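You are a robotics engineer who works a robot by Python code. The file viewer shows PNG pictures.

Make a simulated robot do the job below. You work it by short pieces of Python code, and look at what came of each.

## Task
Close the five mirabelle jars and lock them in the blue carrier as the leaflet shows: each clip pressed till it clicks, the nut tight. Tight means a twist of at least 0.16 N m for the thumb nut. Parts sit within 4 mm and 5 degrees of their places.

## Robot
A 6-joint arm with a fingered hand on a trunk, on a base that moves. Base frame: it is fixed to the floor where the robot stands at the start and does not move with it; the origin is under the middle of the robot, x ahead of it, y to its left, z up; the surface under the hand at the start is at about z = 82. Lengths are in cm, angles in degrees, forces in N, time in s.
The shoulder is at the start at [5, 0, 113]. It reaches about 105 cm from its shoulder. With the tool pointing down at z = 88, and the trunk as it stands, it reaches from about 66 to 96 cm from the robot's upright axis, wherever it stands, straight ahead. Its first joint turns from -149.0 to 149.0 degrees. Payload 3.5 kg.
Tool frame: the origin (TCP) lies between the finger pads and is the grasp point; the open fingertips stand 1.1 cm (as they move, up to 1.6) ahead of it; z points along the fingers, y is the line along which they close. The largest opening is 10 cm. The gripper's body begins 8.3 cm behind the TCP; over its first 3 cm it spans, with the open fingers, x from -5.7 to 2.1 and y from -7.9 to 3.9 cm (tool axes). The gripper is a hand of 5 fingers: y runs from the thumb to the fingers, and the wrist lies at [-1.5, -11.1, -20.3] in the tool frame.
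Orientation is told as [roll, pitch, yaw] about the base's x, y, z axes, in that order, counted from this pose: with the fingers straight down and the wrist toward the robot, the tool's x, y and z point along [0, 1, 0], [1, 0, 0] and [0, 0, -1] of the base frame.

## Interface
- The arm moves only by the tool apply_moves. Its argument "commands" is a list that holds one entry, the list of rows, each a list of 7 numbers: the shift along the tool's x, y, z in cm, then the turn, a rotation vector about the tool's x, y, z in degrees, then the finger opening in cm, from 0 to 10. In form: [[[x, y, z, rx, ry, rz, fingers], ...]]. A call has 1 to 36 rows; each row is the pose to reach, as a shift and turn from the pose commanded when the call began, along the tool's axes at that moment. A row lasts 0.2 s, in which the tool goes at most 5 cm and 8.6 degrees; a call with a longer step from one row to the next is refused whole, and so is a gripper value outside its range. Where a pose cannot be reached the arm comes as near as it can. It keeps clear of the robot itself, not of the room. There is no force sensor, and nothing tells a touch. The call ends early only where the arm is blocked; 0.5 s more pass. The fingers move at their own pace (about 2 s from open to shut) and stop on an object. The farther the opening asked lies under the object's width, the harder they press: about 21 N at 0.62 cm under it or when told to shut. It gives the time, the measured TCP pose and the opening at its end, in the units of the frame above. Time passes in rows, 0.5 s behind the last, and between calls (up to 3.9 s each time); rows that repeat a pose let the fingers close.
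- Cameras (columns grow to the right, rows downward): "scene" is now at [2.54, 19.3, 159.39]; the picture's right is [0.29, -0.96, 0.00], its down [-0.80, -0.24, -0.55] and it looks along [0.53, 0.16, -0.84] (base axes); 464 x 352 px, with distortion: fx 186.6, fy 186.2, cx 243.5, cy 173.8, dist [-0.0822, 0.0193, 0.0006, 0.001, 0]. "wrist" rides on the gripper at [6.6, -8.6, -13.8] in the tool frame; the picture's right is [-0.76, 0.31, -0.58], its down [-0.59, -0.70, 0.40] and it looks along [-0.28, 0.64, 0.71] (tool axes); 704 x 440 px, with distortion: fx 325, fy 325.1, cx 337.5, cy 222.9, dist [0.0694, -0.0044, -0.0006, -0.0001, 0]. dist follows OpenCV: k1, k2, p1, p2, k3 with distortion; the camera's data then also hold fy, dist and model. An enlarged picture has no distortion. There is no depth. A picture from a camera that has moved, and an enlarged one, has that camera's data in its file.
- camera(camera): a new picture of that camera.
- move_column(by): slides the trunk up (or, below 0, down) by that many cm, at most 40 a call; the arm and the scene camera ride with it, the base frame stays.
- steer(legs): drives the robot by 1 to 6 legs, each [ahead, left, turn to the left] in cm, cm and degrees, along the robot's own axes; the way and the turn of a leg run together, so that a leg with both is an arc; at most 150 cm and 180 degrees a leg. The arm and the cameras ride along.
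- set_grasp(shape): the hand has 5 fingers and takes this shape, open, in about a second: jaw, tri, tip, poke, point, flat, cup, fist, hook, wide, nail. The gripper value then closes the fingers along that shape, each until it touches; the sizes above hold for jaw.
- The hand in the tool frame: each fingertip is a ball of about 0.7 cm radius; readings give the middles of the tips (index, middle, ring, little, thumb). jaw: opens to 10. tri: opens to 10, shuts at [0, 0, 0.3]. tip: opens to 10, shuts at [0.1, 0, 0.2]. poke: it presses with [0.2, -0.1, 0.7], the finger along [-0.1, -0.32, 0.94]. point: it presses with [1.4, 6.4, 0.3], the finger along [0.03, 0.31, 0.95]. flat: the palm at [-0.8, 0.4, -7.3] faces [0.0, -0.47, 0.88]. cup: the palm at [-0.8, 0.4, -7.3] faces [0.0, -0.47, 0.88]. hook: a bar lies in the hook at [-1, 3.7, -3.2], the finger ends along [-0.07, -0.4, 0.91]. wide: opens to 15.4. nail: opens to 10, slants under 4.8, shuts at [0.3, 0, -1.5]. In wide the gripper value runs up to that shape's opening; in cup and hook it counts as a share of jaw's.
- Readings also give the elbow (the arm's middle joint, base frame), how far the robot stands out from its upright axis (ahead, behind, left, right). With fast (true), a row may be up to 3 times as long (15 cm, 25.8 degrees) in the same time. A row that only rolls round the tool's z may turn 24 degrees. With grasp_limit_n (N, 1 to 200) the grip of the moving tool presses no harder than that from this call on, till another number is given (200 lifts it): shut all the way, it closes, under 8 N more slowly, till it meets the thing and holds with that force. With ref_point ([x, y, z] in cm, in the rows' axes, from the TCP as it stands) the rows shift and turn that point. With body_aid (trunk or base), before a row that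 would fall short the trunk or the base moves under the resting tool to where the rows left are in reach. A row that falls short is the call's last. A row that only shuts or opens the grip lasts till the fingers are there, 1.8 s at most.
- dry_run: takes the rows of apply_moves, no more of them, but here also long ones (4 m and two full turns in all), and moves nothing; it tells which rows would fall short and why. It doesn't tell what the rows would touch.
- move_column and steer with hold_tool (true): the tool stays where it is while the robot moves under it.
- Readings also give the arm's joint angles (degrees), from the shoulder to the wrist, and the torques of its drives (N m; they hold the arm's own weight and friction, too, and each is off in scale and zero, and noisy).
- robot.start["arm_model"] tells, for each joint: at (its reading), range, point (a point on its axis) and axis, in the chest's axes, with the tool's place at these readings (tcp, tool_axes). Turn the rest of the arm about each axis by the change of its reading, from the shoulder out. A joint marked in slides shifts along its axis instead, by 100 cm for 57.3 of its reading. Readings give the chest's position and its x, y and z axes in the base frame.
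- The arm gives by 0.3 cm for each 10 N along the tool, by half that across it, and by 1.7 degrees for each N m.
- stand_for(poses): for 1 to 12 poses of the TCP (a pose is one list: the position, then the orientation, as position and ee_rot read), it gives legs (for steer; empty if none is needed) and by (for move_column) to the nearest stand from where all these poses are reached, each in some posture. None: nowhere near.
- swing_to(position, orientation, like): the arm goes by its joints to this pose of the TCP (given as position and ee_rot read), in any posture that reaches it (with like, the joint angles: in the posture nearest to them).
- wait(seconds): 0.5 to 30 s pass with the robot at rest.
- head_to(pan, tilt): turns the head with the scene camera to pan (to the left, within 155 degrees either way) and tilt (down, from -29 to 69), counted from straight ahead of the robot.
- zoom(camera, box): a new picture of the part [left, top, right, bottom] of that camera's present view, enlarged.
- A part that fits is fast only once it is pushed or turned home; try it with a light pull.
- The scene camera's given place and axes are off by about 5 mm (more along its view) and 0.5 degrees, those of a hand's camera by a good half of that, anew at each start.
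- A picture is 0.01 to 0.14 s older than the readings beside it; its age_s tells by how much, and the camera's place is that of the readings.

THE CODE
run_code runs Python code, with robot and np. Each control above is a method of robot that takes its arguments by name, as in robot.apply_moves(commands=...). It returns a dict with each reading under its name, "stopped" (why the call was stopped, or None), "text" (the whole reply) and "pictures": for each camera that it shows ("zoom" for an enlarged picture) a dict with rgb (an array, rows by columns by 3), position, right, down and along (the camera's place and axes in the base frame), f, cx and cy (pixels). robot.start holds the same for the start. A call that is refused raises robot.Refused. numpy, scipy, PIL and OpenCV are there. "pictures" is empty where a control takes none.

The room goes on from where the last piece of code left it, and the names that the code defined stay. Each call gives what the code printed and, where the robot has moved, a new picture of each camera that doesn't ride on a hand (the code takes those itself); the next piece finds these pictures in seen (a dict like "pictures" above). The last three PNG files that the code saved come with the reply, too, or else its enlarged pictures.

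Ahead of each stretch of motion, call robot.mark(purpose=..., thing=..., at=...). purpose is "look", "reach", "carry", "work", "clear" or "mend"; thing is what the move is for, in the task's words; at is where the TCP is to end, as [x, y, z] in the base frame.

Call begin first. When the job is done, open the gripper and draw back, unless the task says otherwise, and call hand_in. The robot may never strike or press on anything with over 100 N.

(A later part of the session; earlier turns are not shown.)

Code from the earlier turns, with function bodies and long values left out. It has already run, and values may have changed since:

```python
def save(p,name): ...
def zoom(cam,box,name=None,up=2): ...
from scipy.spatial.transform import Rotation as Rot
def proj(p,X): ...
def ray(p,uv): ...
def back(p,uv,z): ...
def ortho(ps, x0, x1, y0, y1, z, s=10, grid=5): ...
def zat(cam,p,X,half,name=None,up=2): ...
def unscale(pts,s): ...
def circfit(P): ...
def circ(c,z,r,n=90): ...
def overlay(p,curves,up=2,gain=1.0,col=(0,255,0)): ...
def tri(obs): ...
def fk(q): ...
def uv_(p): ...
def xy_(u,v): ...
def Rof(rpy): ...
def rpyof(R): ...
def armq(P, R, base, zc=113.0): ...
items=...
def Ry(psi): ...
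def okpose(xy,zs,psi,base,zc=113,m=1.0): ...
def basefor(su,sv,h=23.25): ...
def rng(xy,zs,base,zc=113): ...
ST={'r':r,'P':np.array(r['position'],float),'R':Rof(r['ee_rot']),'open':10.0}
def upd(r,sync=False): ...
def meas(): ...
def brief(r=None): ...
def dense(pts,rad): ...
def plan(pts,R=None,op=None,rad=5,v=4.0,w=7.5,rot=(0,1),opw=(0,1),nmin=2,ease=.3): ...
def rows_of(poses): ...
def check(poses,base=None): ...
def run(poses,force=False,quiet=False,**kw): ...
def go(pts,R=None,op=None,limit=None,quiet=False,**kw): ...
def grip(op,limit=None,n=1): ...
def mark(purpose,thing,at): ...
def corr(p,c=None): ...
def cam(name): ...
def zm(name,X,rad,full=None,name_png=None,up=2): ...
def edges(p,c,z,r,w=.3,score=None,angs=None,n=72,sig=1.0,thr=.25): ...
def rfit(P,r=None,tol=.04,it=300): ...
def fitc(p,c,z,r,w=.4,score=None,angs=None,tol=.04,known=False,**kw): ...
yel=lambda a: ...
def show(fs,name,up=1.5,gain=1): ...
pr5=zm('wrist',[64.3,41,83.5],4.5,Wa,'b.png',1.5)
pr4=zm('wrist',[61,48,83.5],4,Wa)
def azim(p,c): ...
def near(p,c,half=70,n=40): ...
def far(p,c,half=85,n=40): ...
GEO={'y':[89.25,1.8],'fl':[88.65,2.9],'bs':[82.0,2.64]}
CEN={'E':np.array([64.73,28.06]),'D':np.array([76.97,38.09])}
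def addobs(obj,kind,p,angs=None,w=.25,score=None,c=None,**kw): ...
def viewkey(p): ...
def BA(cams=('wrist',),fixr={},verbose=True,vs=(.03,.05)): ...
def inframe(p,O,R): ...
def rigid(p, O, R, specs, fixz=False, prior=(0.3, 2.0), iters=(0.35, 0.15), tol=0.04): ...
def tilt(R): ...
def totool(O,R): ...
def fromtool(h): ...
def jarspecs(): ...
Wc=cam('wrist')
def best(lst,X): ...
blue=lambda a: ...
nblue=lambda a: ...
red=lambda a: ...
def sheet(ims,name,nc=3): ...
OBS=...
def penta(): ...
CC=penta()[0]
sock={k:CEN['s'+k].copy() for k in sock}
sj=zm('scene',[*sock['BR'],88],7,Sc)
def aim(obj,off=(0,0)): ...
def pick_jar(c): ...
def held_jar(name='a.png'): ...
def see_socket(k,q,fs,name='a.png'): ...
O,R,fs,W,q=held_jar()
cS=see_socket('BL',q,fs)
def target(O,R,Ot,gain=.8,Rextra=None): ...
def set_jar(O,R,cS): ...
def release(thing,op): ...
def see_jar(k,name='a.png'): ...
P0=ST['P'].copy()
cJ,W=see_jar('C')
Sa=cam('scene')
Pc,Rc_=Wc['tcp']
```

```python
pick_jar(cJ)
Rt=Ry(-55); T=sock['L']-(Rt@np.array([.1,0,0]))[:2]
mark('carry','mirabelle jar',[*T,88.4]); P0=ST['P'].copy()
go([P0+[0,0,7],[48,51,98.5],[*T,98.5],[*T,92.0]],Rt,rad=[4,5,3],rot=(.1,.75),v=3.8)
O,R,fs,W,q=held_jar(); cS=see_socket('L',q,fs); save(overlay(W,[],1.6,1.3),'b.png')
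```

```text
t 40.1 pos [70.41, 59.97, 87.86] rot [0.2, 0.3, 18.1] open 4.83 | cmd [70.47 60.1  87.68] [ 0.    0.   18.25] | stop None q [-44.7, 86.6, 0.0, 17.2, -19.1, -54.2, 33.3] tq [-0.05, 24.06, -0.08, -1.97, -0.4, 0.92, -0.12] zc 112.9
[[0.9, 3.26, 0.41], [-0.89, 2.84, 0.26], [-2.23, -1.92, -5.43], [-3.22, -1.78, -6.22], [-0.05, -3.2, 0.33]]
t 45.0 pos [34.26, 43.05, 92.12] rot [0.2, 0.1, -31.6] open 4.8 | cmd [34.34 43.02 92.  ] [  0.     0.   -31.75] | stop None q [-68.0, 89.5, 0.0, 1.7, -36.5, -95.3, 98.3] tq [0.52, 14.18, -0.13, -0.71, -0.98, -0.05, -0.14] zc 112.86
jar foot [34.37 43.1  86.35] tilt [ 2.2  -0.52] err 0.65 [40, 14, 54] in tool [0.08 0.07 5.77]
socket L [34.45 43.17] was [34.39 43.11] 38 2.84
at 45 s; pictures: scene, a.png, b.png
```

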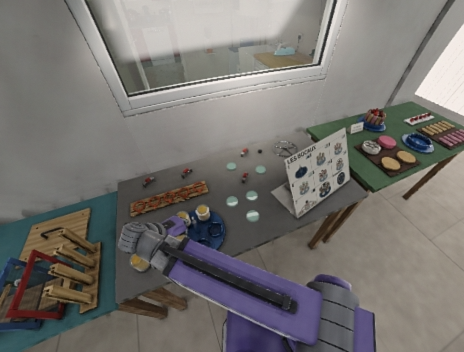

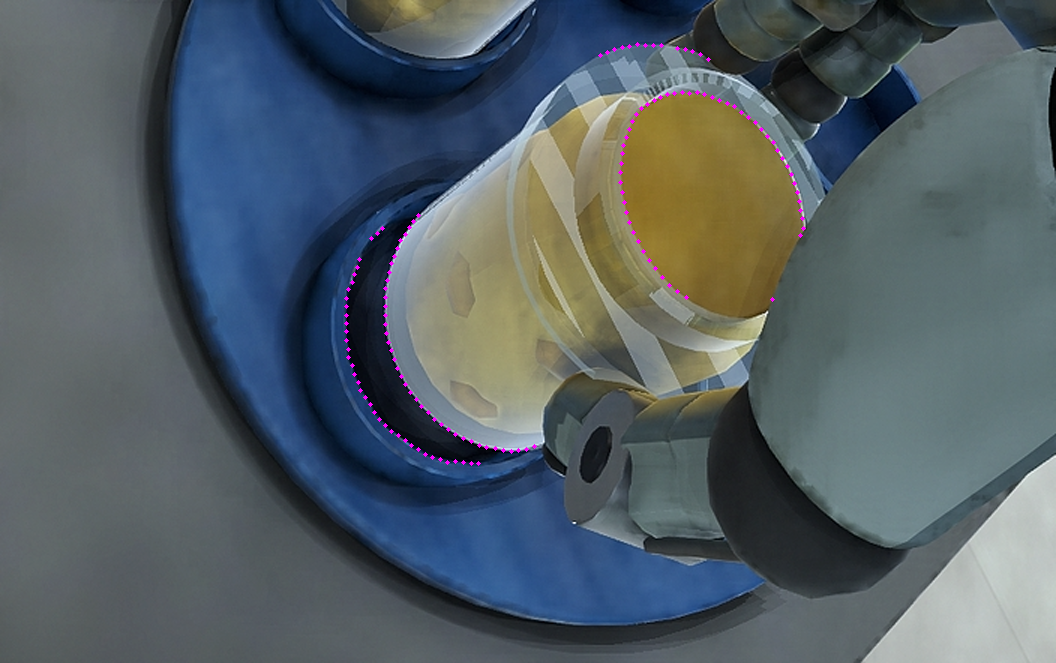

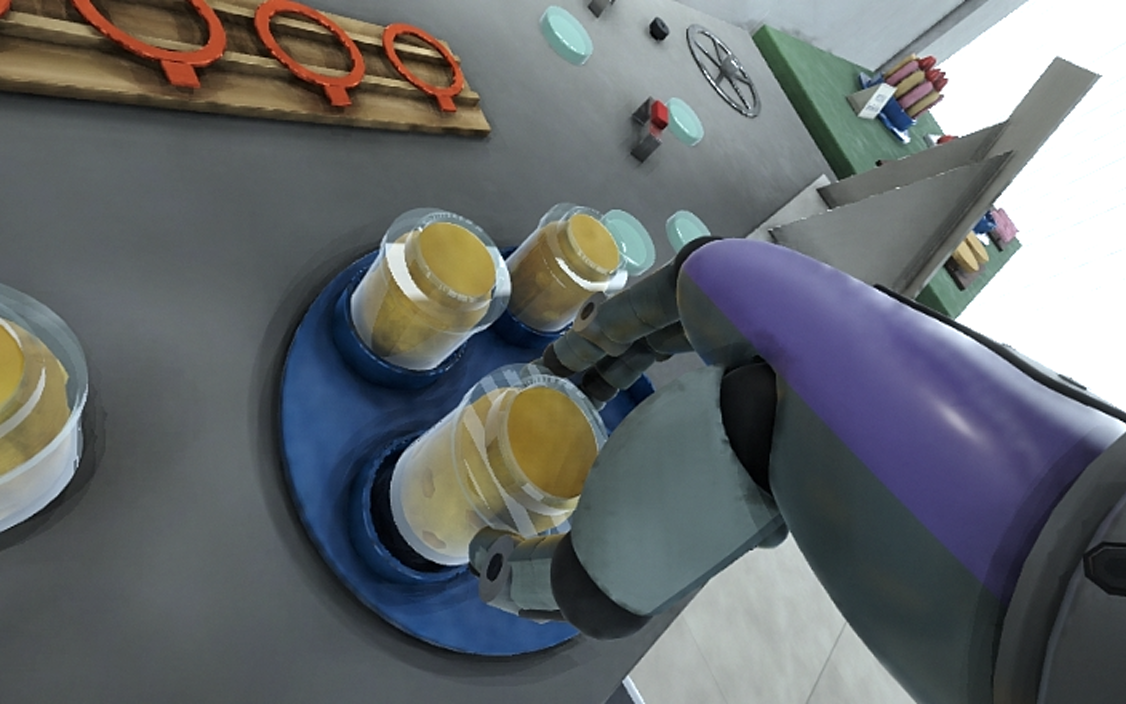

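```python
ZW={k:zm('wrist',[*CEN[k],83.7],4.5,W) for k in ('r3','r4','r5')}; Wleaf=W
set_jar(O,R,cS)
b2=basefor(-11,35.5,0.2); print(b2)
print({k:rng(sock[k],[88.5,96],b2) for k in sock}); print({k:rng(CEN[k],[83.5,95],b2) for k in ('A','B','r1','r2','r3','r4','r5')})
W=cam('wrist'); zm('wrist',[*cS,86],5.5,W,'a.png',1.3);
```

```text
t 46.3 pos [34.19, 43.0, 88.8] rot [0.4, -1.7, -31.6] open 4.8 | cmd [34.25 43.13 88.5 ] [  0.57  -1.72 -31.76] | stop None q [-68.9, 85.3, 0.0, 1.8, -38.1, -92.4, 101.6] tq [0.35, 13.98, 0.0, -2.23, -0.72, 0.11, -0.03] zc 112.86
(np.float64(-29.040080238955696), np.float64(28.257731535096053), 0.2)
{'F': [(-130, -70), (20, 95)], 'L': [(-120, 105)], 'BL': [(-125, 105)], 'BR': [(-130, 100)], 'R': [(-135, 95)]}
{'A': [(-105, -40), (40, 120)], 'B': [(-110, 120)], 'r1': [(-50, 45)], 'r2': [(-55, 40)], 'r3': [(-60, 35)], 'r4': [(-60, 25)], 'r5': [(-45, 0)]}
at 46 s; pictures: scene, a.png
```

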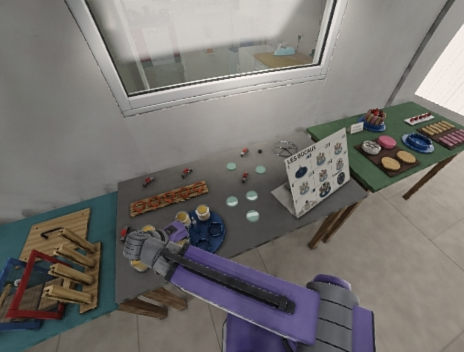

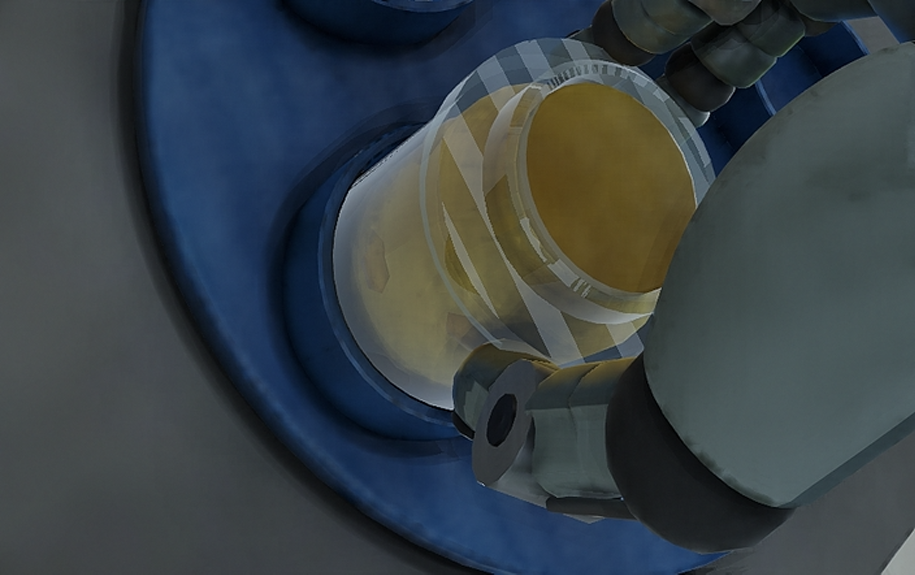

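```python
release('mirabelle jar',6.8)
mark('reach','mirabelle jar',[*CEN['B'],87.7]); P0=ST['P'].copy()
go([P0+[0,0,6.0],[*CEN['B'],94.0]],Ry(-15),7.8,rad=4,rot=(.3,1),opw=(.4,.9))
cJ,W=see_jar('B'); print(cJ)
def steer_to(b,hold=True):
    x,y,h=ST['r']['robot x, y, heading']; d=Rot.from_euler('z',-h,degrees=True).apply([b[0]-x,b[1]-y,0]); dh=b[2]-h
    if abs(dh)<.6: dh=0
    r=robot.steer(legs=[[float(d[0]),float(d[1]),float(dh)]],**({'hold_tool':True} if hold else {})); upd(r,True); print(r['text']); return r
steer_to(basefor(-10.5,35,0.2))
cJ2,W=see_jar('B','b.png'); print(cJ2)
```

```text
t 48.0 pos [34.17, 43.07, 88.75] rot [0.4, -1.7, -31.6] open 6.65 | cmd [34.25 43.13 88.5 ] [  0.57  -1.72 -31.76] | stop None q [-68.9, 85.2, 0.0, 1.9, -38.1, -92.4, 101.7] tq [0.18, 13.86, -0.15, -3.15, -0.76, -0.02, -0.09] zc 112.86
t 50.7 pos [36.82, 57.48, 94.21] rot [-0.2, -0.2, 8.2] open 7.78 | cmd [36.88 57.53 94.  ] [0.   0.   8.25] | stop None q [-68.8, 91.6, 0.0, 5.8, -33.4, -74.1, 65.0] tq [-0.53, 16.47, -0.23, 0.04, -0.63, 0.47, -0.14] zc 112.86
B y wrist [36.88 57.56] 1.794 40
B fl wrist [36.91 57.55] 2.871 40
B bs wrist [36.94 57.53] 2.676 40
[36.91 57.55]
t: 59.1
position: [37.18, 57.69, 94.27]
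ee_rot: [-0.1, -0.1, 8.2]
opening: 7.78
shape: tri
fingertips: [[0.9, 4.59, 0.34], [-0.82, 4.66, 0.36], [-2.37, -1.77, -4.06], [-3.34, -1.65, -4.94], [0.0, -4.68, 0.33]]
joint angles: [-28.1, 91.6, 0.0, 4.5, -14.2, -56.9, 23.9]
joint torques: [0.73, 16.42, 0.15, 0.65, -0.29, 0.76, -0.14]
elbow: [17.44, 49.71, 114.02]
trunk travel left (down, up): [-62.5, 8.5]
robot x, y, heading: [-28.31, 28.28, -0.1]
stands out: [72.3, 31.0, 36.4, 31.0]
chest position: [-28.19, 28.38, 112.92]
chest axes: [[1.0, -0.0001, -0.0003], [0.0001, 1.0, -0.0015], [0.0003, 0.0015, 1.0]]
head pan, tilt: [0.1, 48.0]
B y wrist [36.87 57.58] 1.804 40
B fl wrist [36.89 57.57] 2.889 40
B bs wrist [36.91 57.57] 2.687 40
[36.89 57.57]
at 59 s; pictures: scene, a.png, b.png
```

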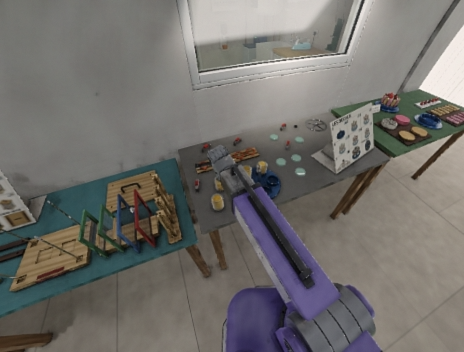

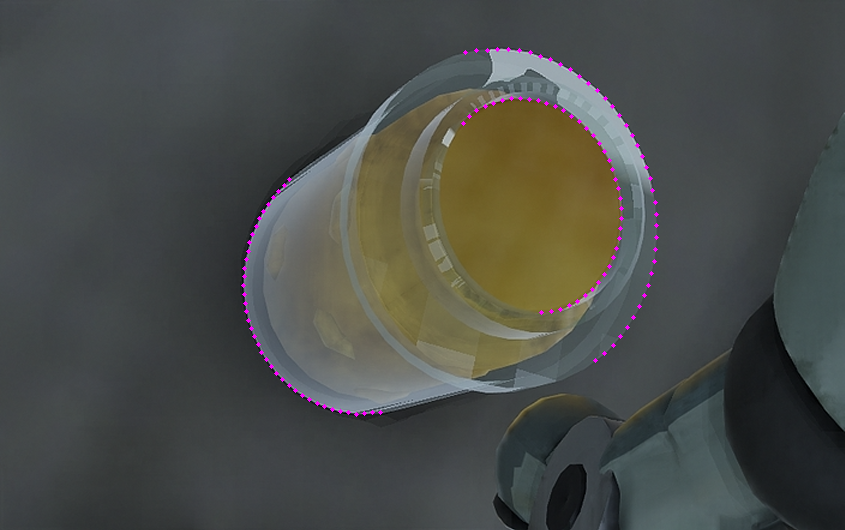

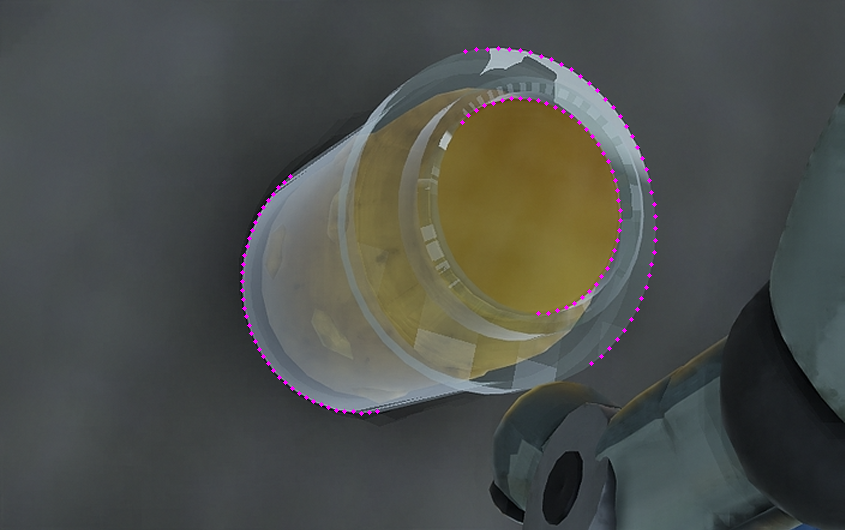

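```python
def aim3(Pm): return ST['P']+np.asarray(Pm)-meas()[0]
def pick_jar(c):
    t=aim(c,(.2,0)); z=aim3([0,0,87.88])[2]; mark('reach','mirabelle jar',[*t,z])
    ps=plan([[*t,90.5],[*t,z]],op=7.4,v=2.2,rad=1); ps+=[(ps[-1][0],ps[-1][1],0.0)]
    r=run(ps,grasp_limit_n=14); print(r['fingertips'])
    assert 4.4<r['opening']<5.4
pick_jar(cJ2)
Rt=Ry(-15); T=sock['R']-(Rt@np.array([.1,0,0]))[:2]
mark('carry','mirabelle jar',[*T,88.4]); P0=ST['P'].copy()
go([P0+[0,0,11],[44,45,102],[45,35,102],[*T,99],[*T,92.2]],Rt,rad=[5,5,4,2.5],v=3.8)
O,R,fs,W,q=held_jar(); cS=see_socket('R',q,fs); save(overlay(W,[],1.6,1.3),'b.png')
```

```text
t 63.1 pos [36.84, 57.27, 87.84] rot [-0.1, -0.1, 8.2] open 4.76 | cmd [36.92 57.37 87.88] [-0.1 -0.1  8.2] | stop None q [-28.0, 85.1, 0.0, 4.4, -15.4, -50.6, 25.9] tq [-0.05, 17.48, -0.41, -2.4, -0.27, 0.95, -0.08] zc 112.86
[[0.91, 3.15, 0.39], [-0.92, 2.89, 0.32], [-2.3, -2.04, -5.41], [-3.16, -1.67, -6.19], [-0.03, -3.21, 0.3]]
t 67.2 pos [39.97, 29.68, 92.27] rot [-0.1, -0.2, 8.2] open 4.72 | cmd [40.11 29.71 92.2 ] [0.   0.   8.25] | stop None q [1.7, 89.5, 0.0, 2.4, 7.4, -53.0, -12.5] tq [-0.08, 16.52, 0.23, -0.84, 0.31, 1.04, -0.09] zc 112.84
jar foot [40.05 29.76 86.54] tilt [ 2.15 -0.52] err 0.64 [40, 13, 50] in tool [0.08 0.07 5.73]
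socket R [40.22 29.77] was [40.1  29.81] 39 2.86
at 67 s; pictures: scene, a.png, b.png
```

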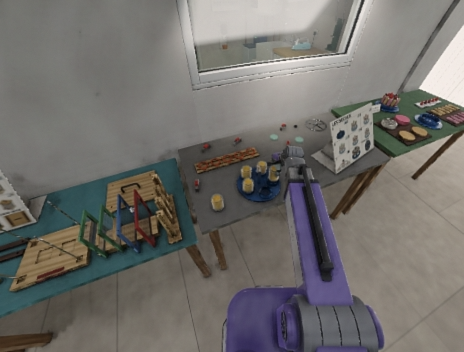

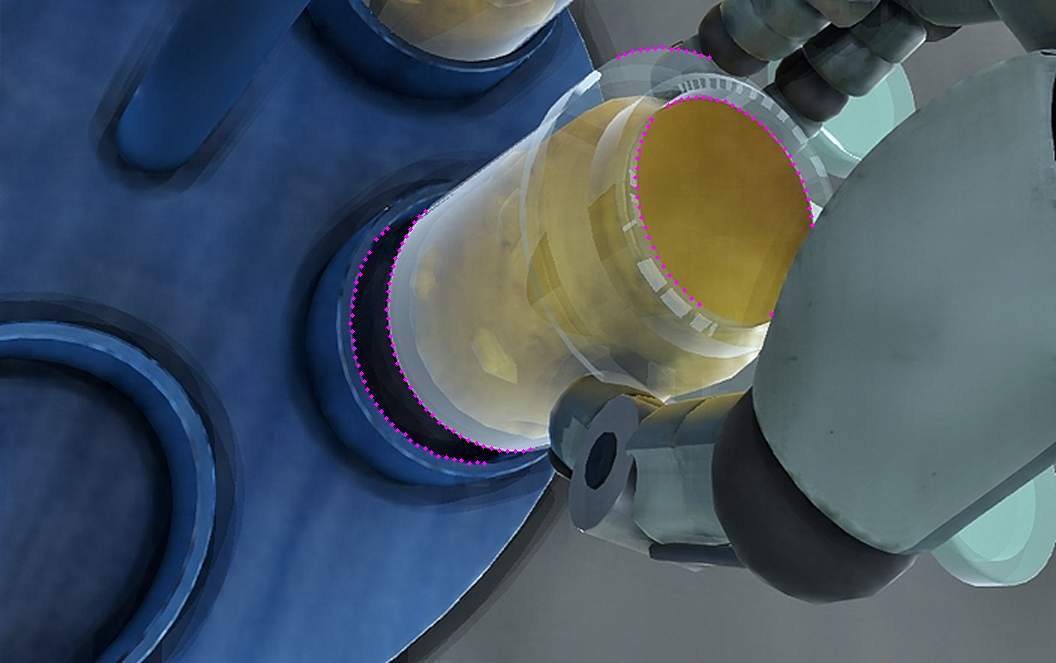

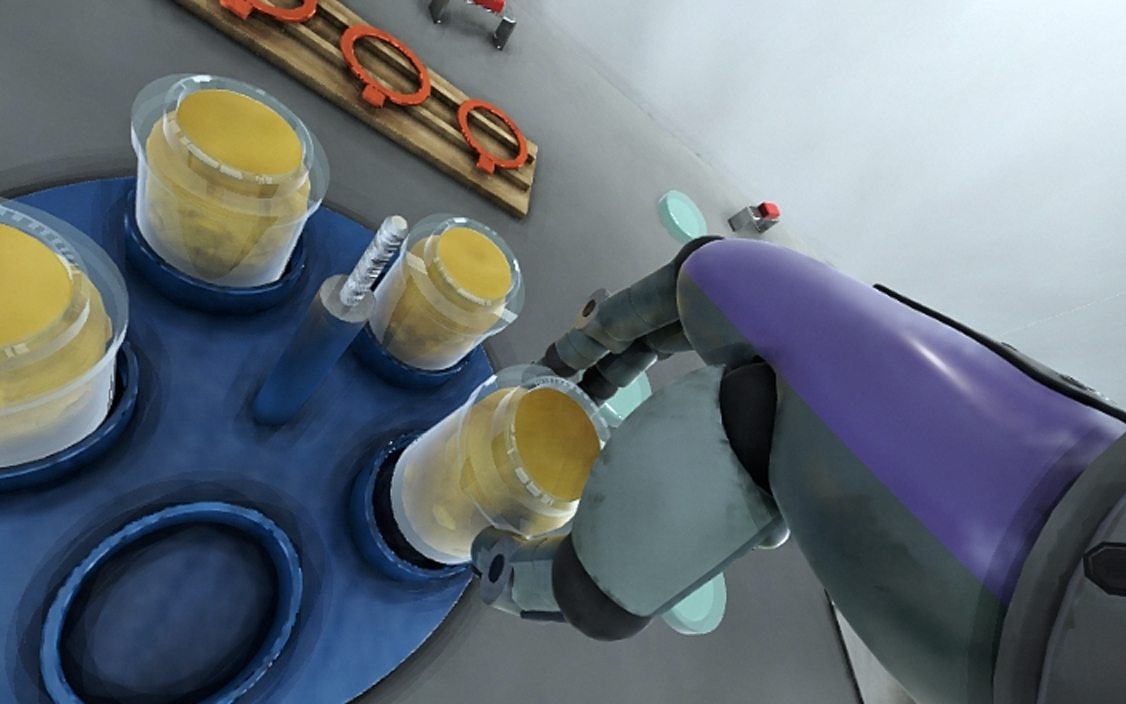

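```python
GEO['y2']=[90.0,1.795]; GEO['fl2']=[89.45,2.894]
def see_top(k,W,add=True,angs=None):
    c0=CEN.get('t'+k,sock[k]); q=zm(W['cam'],[*c0,89.5],3.8,W)
    f0=fitc(q,c0,*GEO['y2'],.5,yel,far(q,c0,110),known=True); CEN.setdefault('t'+k,f0['c'])
    return addobs('t'+k,'y2',q,far(q,c0,110) if angs is None else angs,score=yel,c=f0['c'],w=.2)
ims=[show(see_top(k,W),None,.66) for k in ('BL','BR')]
qF=zm('wrist',[*sock['F'],84.9],4,W); ims.append(show(addobs('sF','si',qF,None,w=.25,score=nblue,tol=.03),None,.66))
for k in ('r4','r5'):
    qq=zm('wrist',[*CEN[k],83.7],4.5,W); ims.append(show(addobs(k,'ro',qq,far(qq,CEN[k],100),w=.4,score=red),None,.66))
sheet(ims,'c.png')
set_jar(O,R,cS)
W=cam('wrist'); zm('wrist',[*cS,86],5.5,W,'b.png',1.);
assert meas()[0][2]<88.95
release('mirabelle jar',6.8)
mark('reach','mirabelle jar',[*CEN['A'],87.7]); P0=ST['P'].copy()
ps=plan([P0+[0,0,10],[38,42,100],[*CEN['A'],98],[*CEN['A'],92.2]],Ry(52),7.8,rad=[3,8,4],rot=(.13,.7),opw=(.4,.9)); print(check(ps),len(ps))
run(ps); cJ,W=see_jar('A'); print(cJ)
```

```text
tBL y2 wrist [43.49 44.11] 1.828 37
tBR y2 wrist [47.03 35.58] 1.834 37
sF si wrist [32.59 34.35] 2.817 46
r4 ro wrist [61.01 48.31] 2.887 40
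r5 ro wrist [64.54 41.29] 2.887 40
t 68.4 pos [40.01, 29.7, 88.69] rot [-0.5, -1.8, 8.2] open 4.81 | cmd [40.11 29.76 88.51] [-0.66 -1.64  8.26] | stop None q [1.7, 85.3, 0.0, 2.2, 8.1, -47.1, -13.5] tq [-0.7, 13.85, 0.07, -2.46, 0.11, 0.51, -0.11] zc 112.85
t 71.0 pos [40.03, 29.66, 88.46] rot [-0.4, -1.8, 8.3] open 6.82 | cmd [40.11 29.76 88.51] [-0.66 -1.64  8.26] | stop None q [1.7, 85.0, 0.0, 2.2, 8.1, -46.8, -13.5] tq [0.72, 15.54, 0.32, -3.1, 0.26, 0.76, -0.17] zc 112.84
(np.True_, array([ 50.7 , -79.03,   7.01, -63.01]), array([ 54.6 , -47.59,  32.69, -12.33])) 22
t 75.7 pos [25.11, 57.91, 92.21] rot [0.0, -0.1, 75.1] open 7.74 | cmd [25.14 57.9  92.2 ] [ 0.    0.   75.25] | stop None q [-21.6, 89.4, 0.0, 1.2, 31.5, -68.4, -59.9] tq [-0.52, 14.34, -0.41, -0.88, 0.68, 0.57, -0.04] zc 112.95
A y wrist [25.06 57.98] 1.797 40
A fl wrist [25.09 58.  ] 2.884 30
A bs wrist [25.1 58. ] 2.664 39
[25.09 58.  ]
at 76 s; pictures: scene, c.png, b.png, a.png
```

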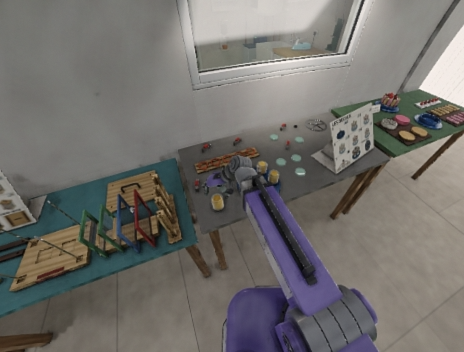

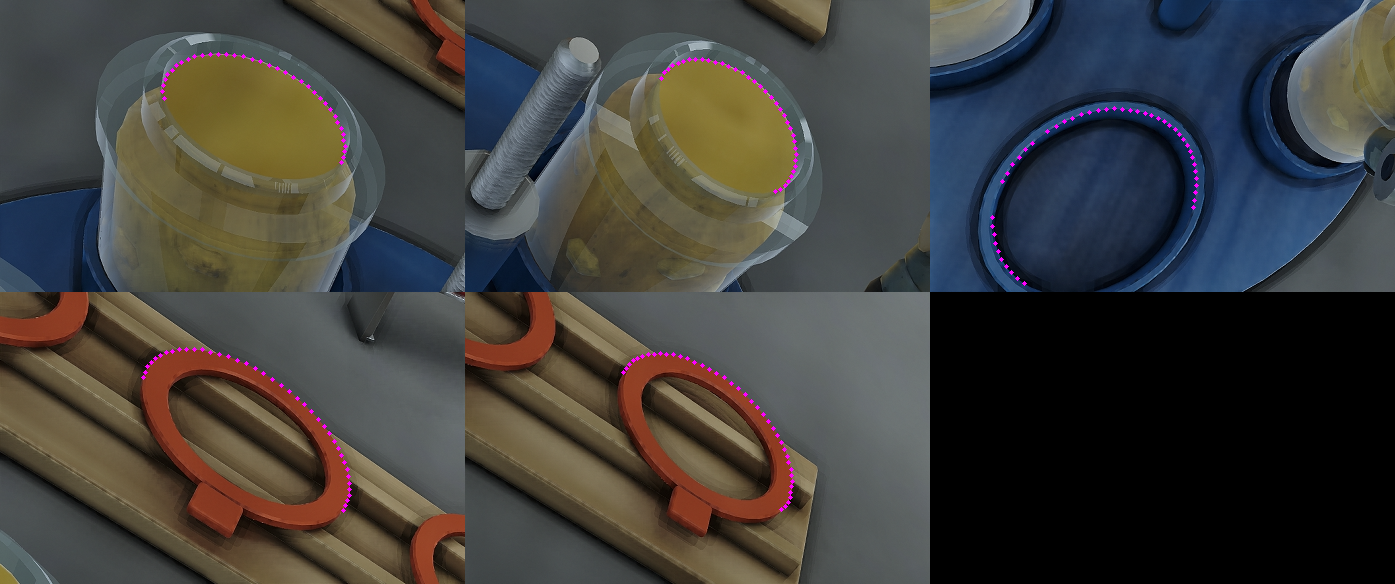

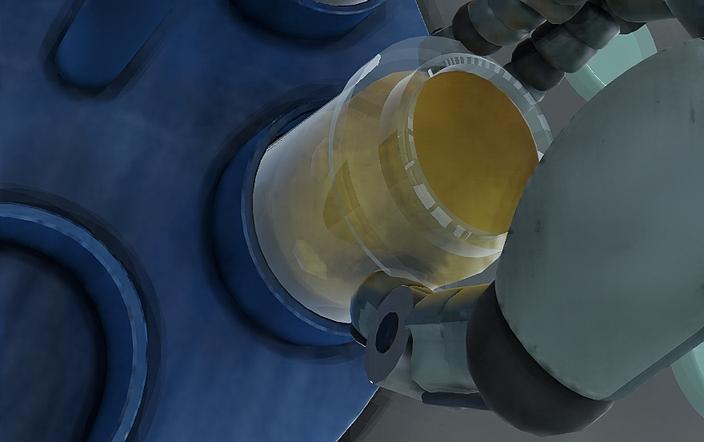

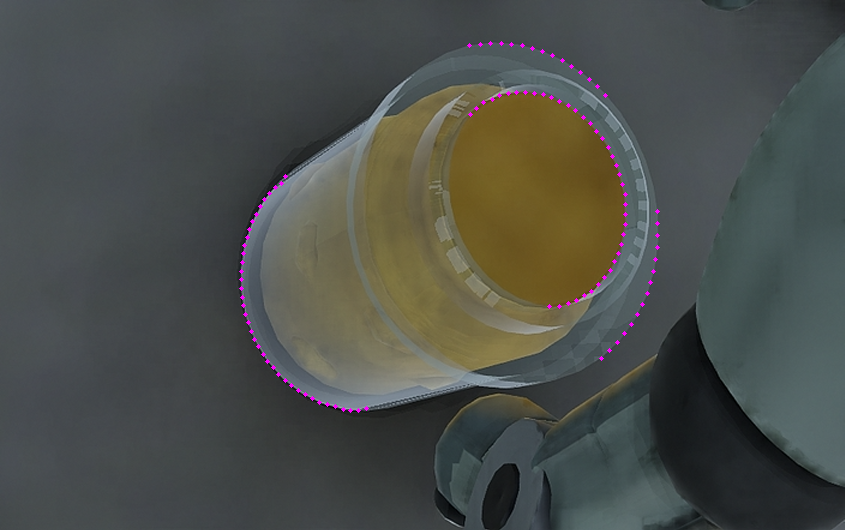

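```python
pick_jar(cJ)
Rt=Ry(36); T=sock['F']+[.08,0]-(Rt@np.array([.1,0,0]))[:2]
mark('carry','mirabelle jar',[*T,88.4]); P0=ST['P'].copy()
ps=plan([P0+[0,0,10.5],[*T,98.6],[*T,92.2]],Rt,rad=[6,2.5],rot=(.3,.85),v=3.8); print(check(ps)); run(ps)
O,R,fs,W,q=held_jar(); cS=see_socket('F',q,fs); save(overlay(W,[],1.6,1.3),'b.png')
Sa=cam('scene'); zm('scene',[*CC,90],14,Sa,'c.png',2);
```

```text
t 78.4 pos [25.04, 57.99, 87.86] rot [-0.2, 0.0, 75.1] open 4.73 | cmd [25.31 57.94 87.87] [ 0.    0.   75.25] | stop None q [-21.6, 84.6, 0.0, 1.4, 32.6, -64.3, -62.7] tq [-0.09, 14.86, -0.52, -3.51, 0.7, 0.3, -0.05] zc 112.95
[[0.89, 2.99, 0.37], [-0.85, 2.96, 0.37], [-2.31, -1.76, -4.75], [-3.08, -1.72, -5.5], [0.0, -3.42, 0.28]]
(np.True_, array([ 50.46, -79.58,  30.92, -68.89]), array([ 51.88, -65.22,  34.16, -58.43]))
t 81.8 pos [32.39, 34.18, 92.2] rot [0.2, -0.2, 59.4] open 4.62 | cmd [32.59 34.33 92.2 ] [ 0.    0.   59.25] | stop None q [4.9, 89.4, 0.0, 1.9, 34.6, -74.4, -69.3] tq [0.03, 14.92, -0.31, -0.72, 0.99, 0.33, -0.19] zc 112.93
jar foot [32.28 34.22 86.42] tilt [ 3.82 -0.25] err 0.72 [40, 11, 50] in tool [ 0.09 -0.04  5.78]
socket F [32.35 34.36] was [32.42 34.38] 40 2.84
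at 82 s; pictures: scene, a.png, b.png, c.png
```

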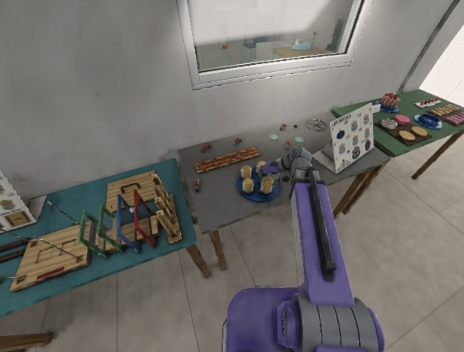

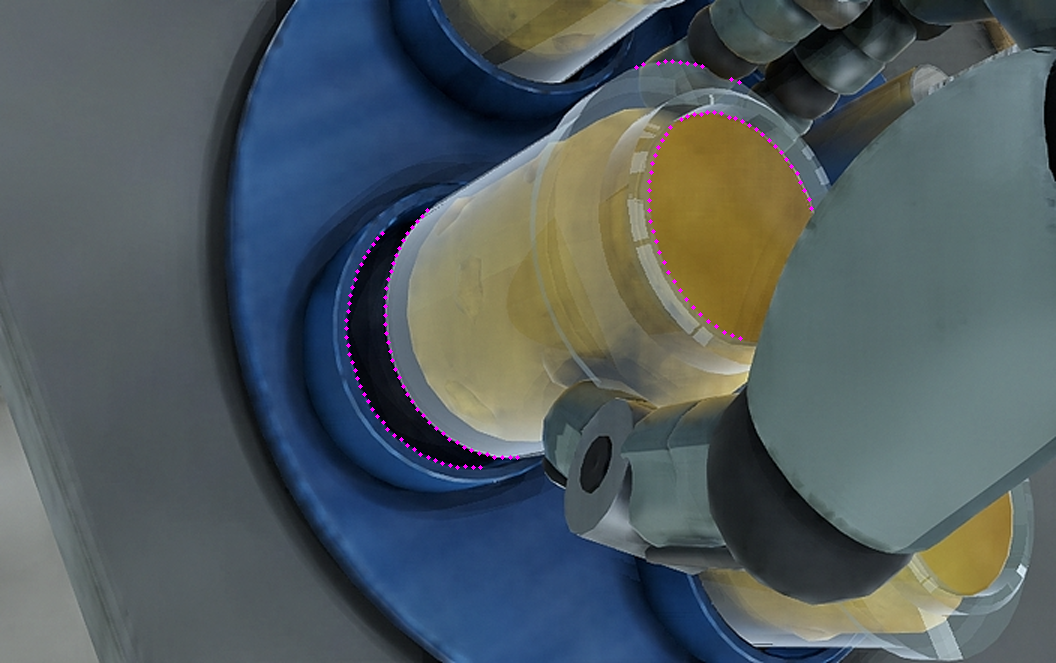

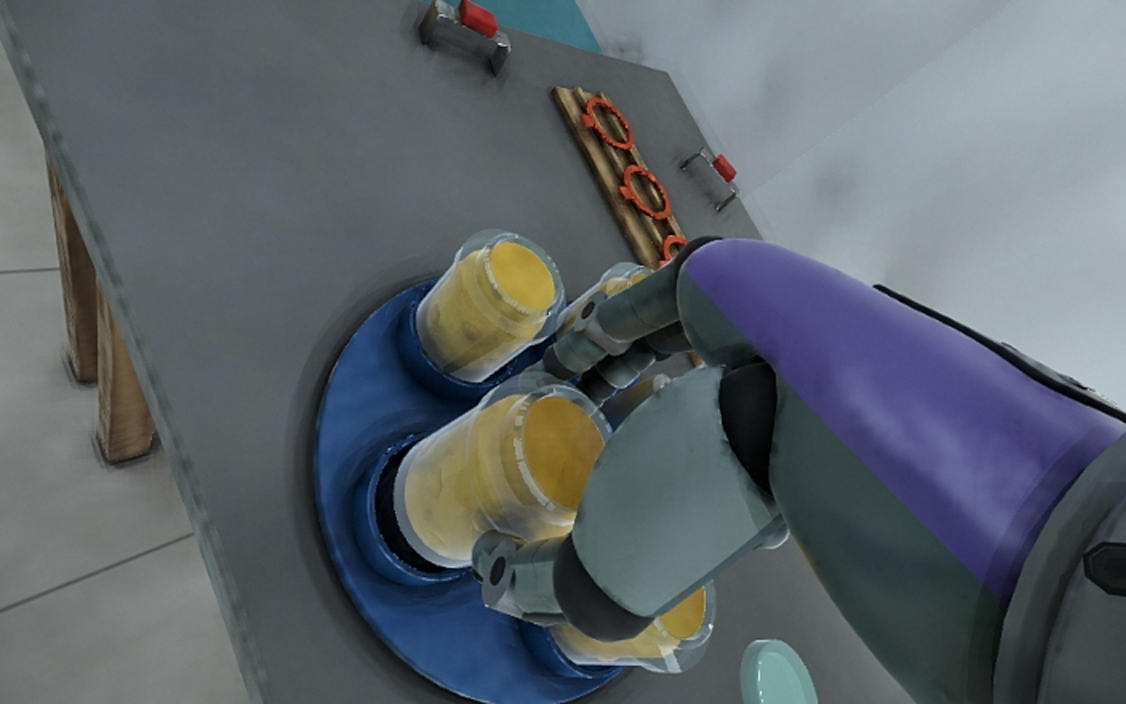

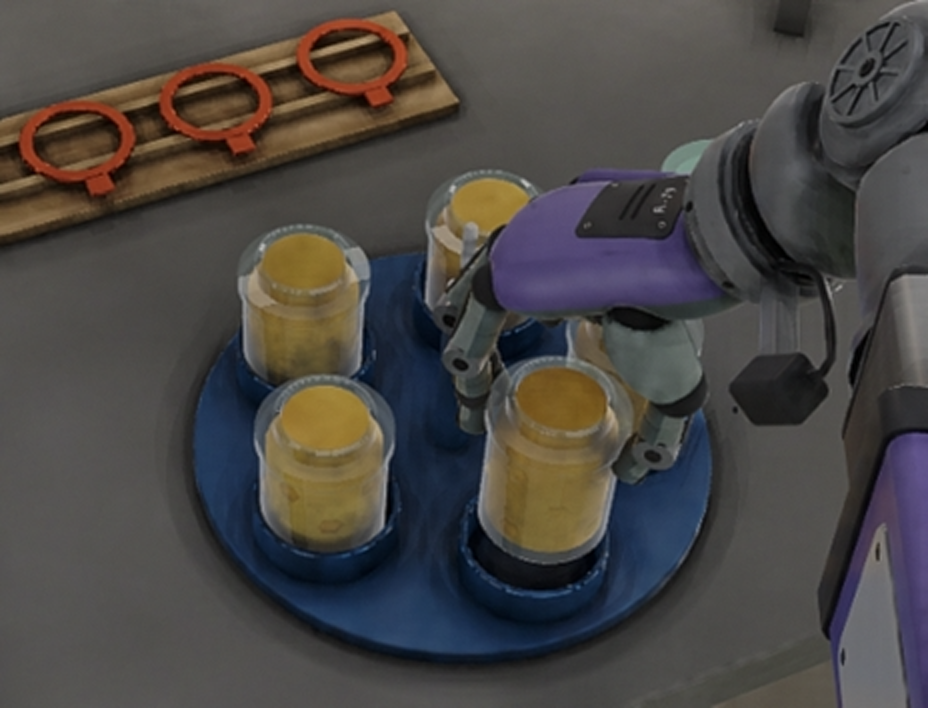

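```python
for k in ('L','BL'): see_top(k,Sa)
see_top('L',W)
for k in ('r1','r2','r3','r4','r5'):
    qq=zm('scene',[*CEN[k],83.7],5,Sa); addobs(k,'ro',qq,far(qq,CEN[k],100),w=.4,score=red,tol=.05,sig=.7)
set_jar(O,R,cS)
W=cam('wrist'); zm('wrist',[*cS,86],5.5,W,'b.png',1.);
OBS=[o for o in OBS if not(o['kind']=='y' and o['p']['cam']=='wrist' and o['n']>45)]
BA(('wrist','scene'),vs=(.06,.08)); print(penta())
q=corr(pr5)
def vert(q,top,bot,ztop,s=1.5):
    X=back(q,unscale(top,s),ztop); zs=np.arange(ztop-4,ztop+4,.005); d=[np.linalg.norm(back(q,unscale(bot,s),z)[:2]-X[:2]) for z in zs]; return round(float(zs[np.argmin(d)]-ztop),2),round(float(min(d)),2)
print('rail height',vert(q,[858,478],[853,497],83.5))
print('board thick',vert(q,[250,556],[243,585],82.9))
save(ortho([q,corr(pr4)],57,70,36,54,83.5,s=60,grid=1),'a.png')
```

```text
tL y2 scene [34.69 43.3 ] 1.799 31
tBL y2 scene [43.58 44.12] 1.769 26
tL y2 wrist [34.48 43.39] 1.838 36
r1 ro scene [52.3  69.19] 2.88 30
r2 ro scene [55.14 62.23] 2.907 25
r3 ro scene [57.97 55.3 ] 2.931 30
r4 ro scene [60.94 48.41] 2.912 29
r5 ro scene [64.54 41.39] 2.869 32
t 83.1 pos [32.09, 34.42, 88.63] rot [-2.9, -1.3, 59.3] open 4.62 | cmd [32.34 34.49 88.63] [-2.73 -1.39 59.28] | stop None q [4.6, 85.3, 0.0, 1.2, 35.6, -68.1, -73.4] tq [-0.3, 12.61, -0.12, -3.98, 0.5, -0.06, -0.03] zc 112.94
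rms 0.431402325612048
wrist [-0.08 -0.05 -0.22  0.08 -0.02  0.25] sd [0.14 0.11 0.18 0.06 0.06 0.06]
scene [-0.14 -0.43  0.19 -0.01 -0.03  0.14] sd [0.12 0.17 0.22 0.07 0.07 0.07]
{'bs': (82.41, 2.677, 0.25), 'fl': (88.84, 2.895, 0.25), 'ro': (83.79, 2.899, 0.25), 'si': (84.92, 2.843, 0.25), 'y': (89.37, 1.802, 0.25), 'y2': (90.23, 1.812, 0.25)}
{'A': [25.19, 57.89], 'B': [36.91, 57.49], 'C': [70.25, 60.22], 'D': [76.91, 38.24], 'E': [64.68, 28.28], 'r1': [52.18, 69.07], 'r2': [55.08, 62.13], 'r3': [57.96, 55.21], 'r4': [60.85, 48.29], 'r5': [64.35, 41.25], 'sBL': [43.3, 43.87], 'sBR': [46.8, 35.64], 'sF': [32.4, 34.37], 'sL': [34.39, 43.08], 'sR': [40.06, 29.79], 'tBL': [43.23, 44.05], 'tBR': [46.71, 35.58], 'tL': [34.39, 43.25]}
view offsets max [0.12 0.06 0.13 0.07 0.06 0.04]
(array([39.39, 37.35]), array([7.6 , 7.6 , 7.6 , 7.6 , 7.59]), array([23.09, 23.09, 23.09, 23.03, 23.08]))
rail height (-0.47, 0.08)
board thick (-0.81, 0.01)
at 83 s; pictures: scene, b.png, a.png
```

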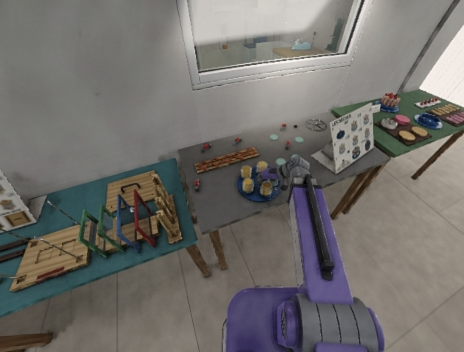

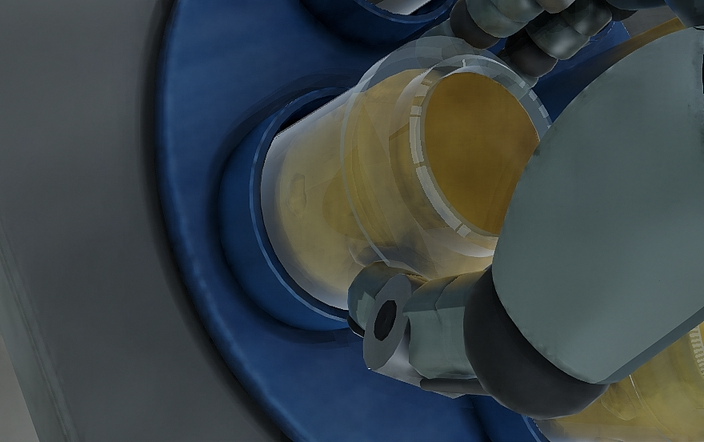

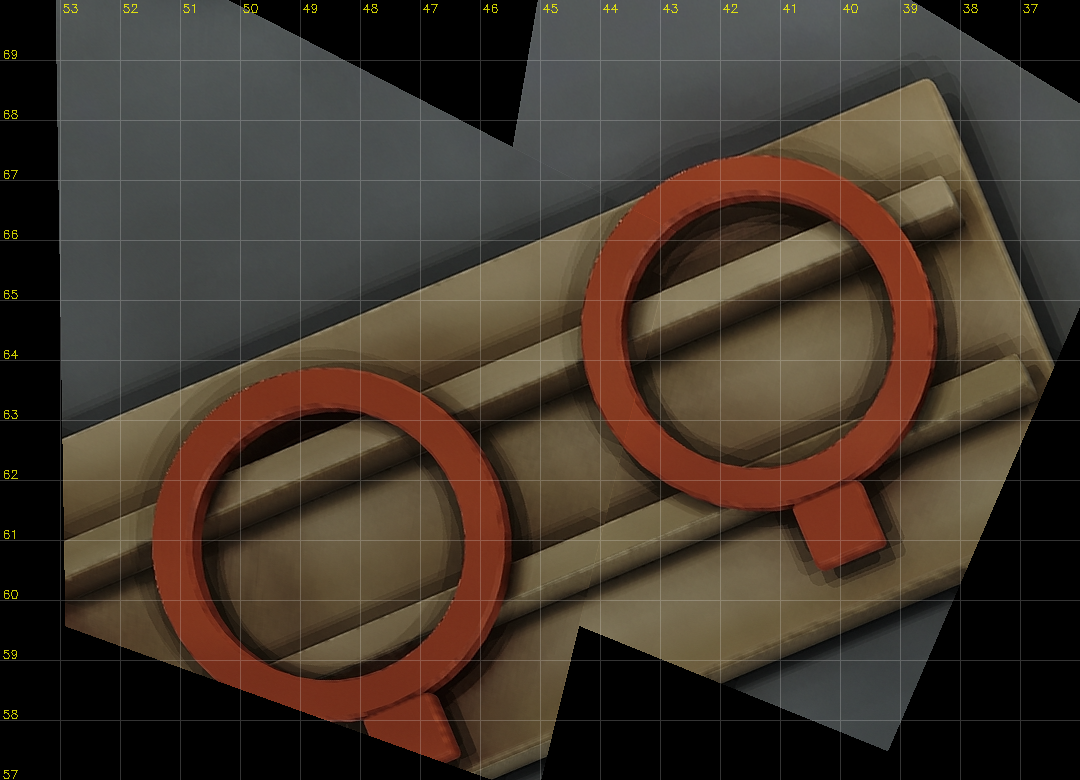

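```python
CC=penta()[0]; sock={k:CEN['s'+k].copy() for k in sock}
TH=np.radians(23.1); eu=np.array([np.cos(TH),np.sin(TH)]); ev=np.array([-np.sin(TH),np.cos(TH)])
release('mirabelle jar',6.8)
mark('reach','rubber ring',[*CEN['r1'],84.1]); P0=ST['P'].copy()
ps=plan([P0+[0,0,8],[38,52,96.5],[*CEN['r1'],93],[*CEN['r1'],86.5]],Ry(29),6.9,rad=[3,6,4],rot=(.15,.7)); print(check(ps),len(ps))
r=run(ps); print(r['fingertips'])
W=cam('wrist'); P,R=meas(); tips=np.array(r['fingertips'])@R.T+P
pr=zm('wrist',[*CEN['r1'],84.5],5.5,W); save(overlay(pr,[tips[[0,1,4]],circ(CEN['r1'],*GEO['ro'])],2),'a.png')
Sa=cam('scene'); zm('scene',[*CC,88],13,Sa,'b.png',2); zm('scene',[*CEN['r1'],85],7,Sa,'c.png',2);
```

```text
t 84.8 pos [32.25, 34.37, 88.51] rot [-2.8, -1.4, 59.4] open 7.02 | cmd [32.34 34.49 88.63] [-2.73 -1.39 59.28] | stop None q [4.6, 85.1, 0.0, 1.2, 35.6, -68.0, -73.6] tq [-0.09, 13.86, -0.68, -2.78, 0.78, 0.36, -0.13] zc 112.93
(np.True_, array([ 50.41, -74.2 ,  19.83, -72.74]), array([ 76.83, -53.57,  35.43, -34.32])) 18
t 89.3 pos [52.1, 69.04, 86.43] rot [-0.2, 0.1, 52.2] open 7.02 | cmd [52.18 69.07 86.5 ] [ 0.   0.  52.1] | stop None q [-24.2, 85.4, 0.0, 16.2, 20.3, -53.5, -35.5] tq [0.21, 21.46, -0.29, -2.16, 0.4, 0.6, -0.18] zc 112.79
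[[0.97, 4.12, 0.4], [-0.82, 4.19, 0.43], [-2.38, -1.73, -4.13], [-3.3, -1.64, -4.91], [0.05, -4.19, 0.29]]
at 89 s; pictures: scene, a.png, b.png, c.png
```

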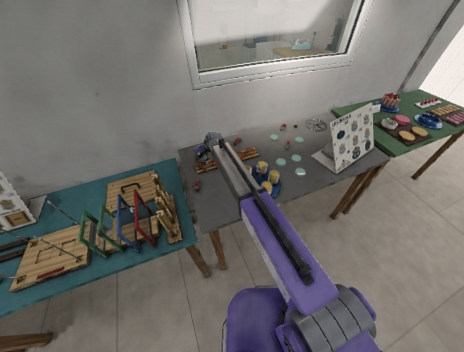

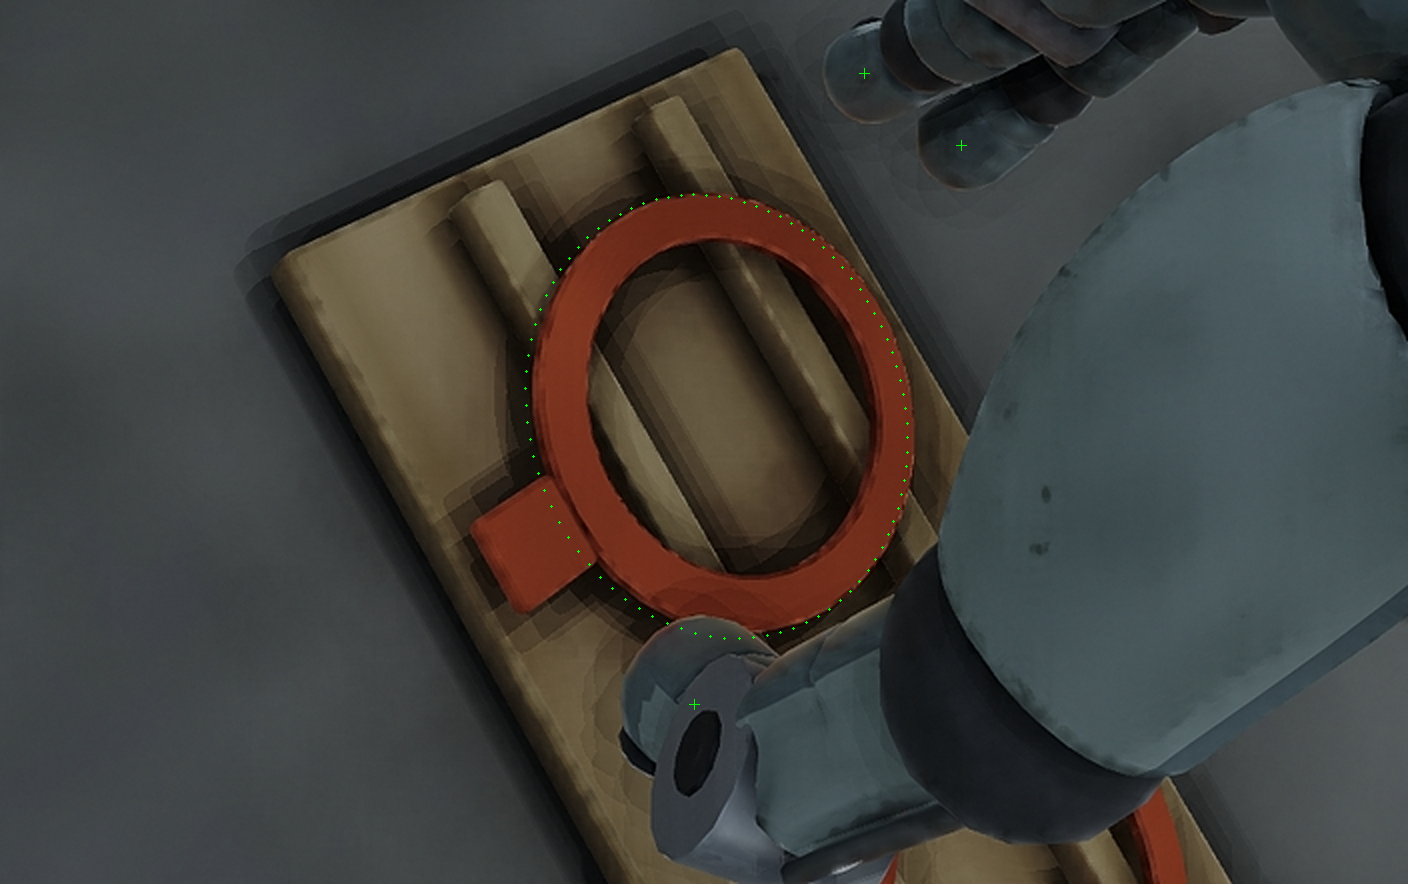

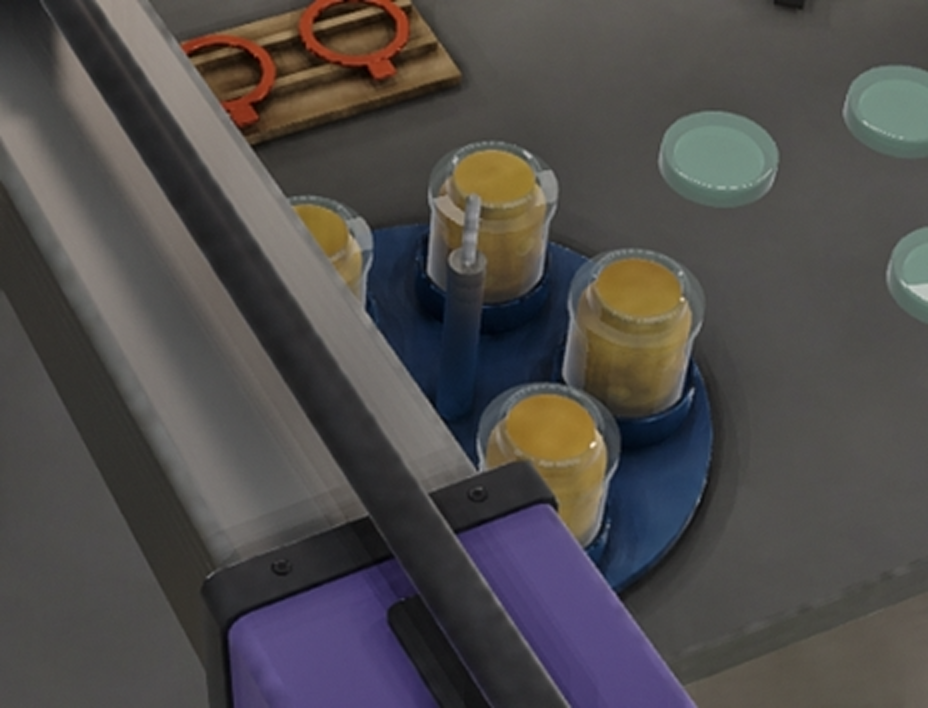

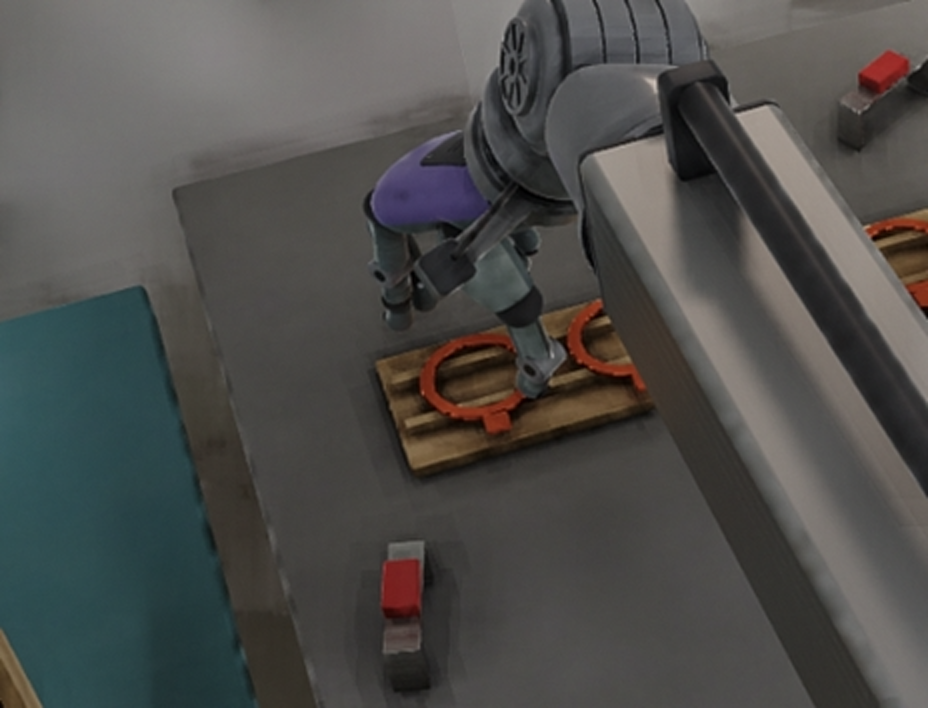

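```python
pi_=zm('wrist',tips[0]*.5+tips[1]*.5,1.6,W); pt_=zm('wrist',tips[4],1.6,W)
def ballring(p,X,r):
    d=X-p['position']; d/=np.linalg.norm(d); a=np.cross(d,[0,0,1.]); a/=np.linalg.norm(a); b=np.cross(d,a); t=np.linspace(0,2*np.pi,48)[:,None]
    return X+r*(np.cos(t)*a+np.sin(t)*b)
save(overlay(pi_,[ballring(pi_,tips[0],.65),ballring(pi_,tips[1],.65),tips[:2]],1.8,1.8),'a.png')
save(overlay(pt_,[ballring(pt_,tips[4],.7),tips[4:]],1.8,1.8),'b.png')
print(pi_['f'],pt_['f'],pr['f'])
```

```text
1960.6 1809.6 732.7
at 89 s; pictures: a.png, b.png
```

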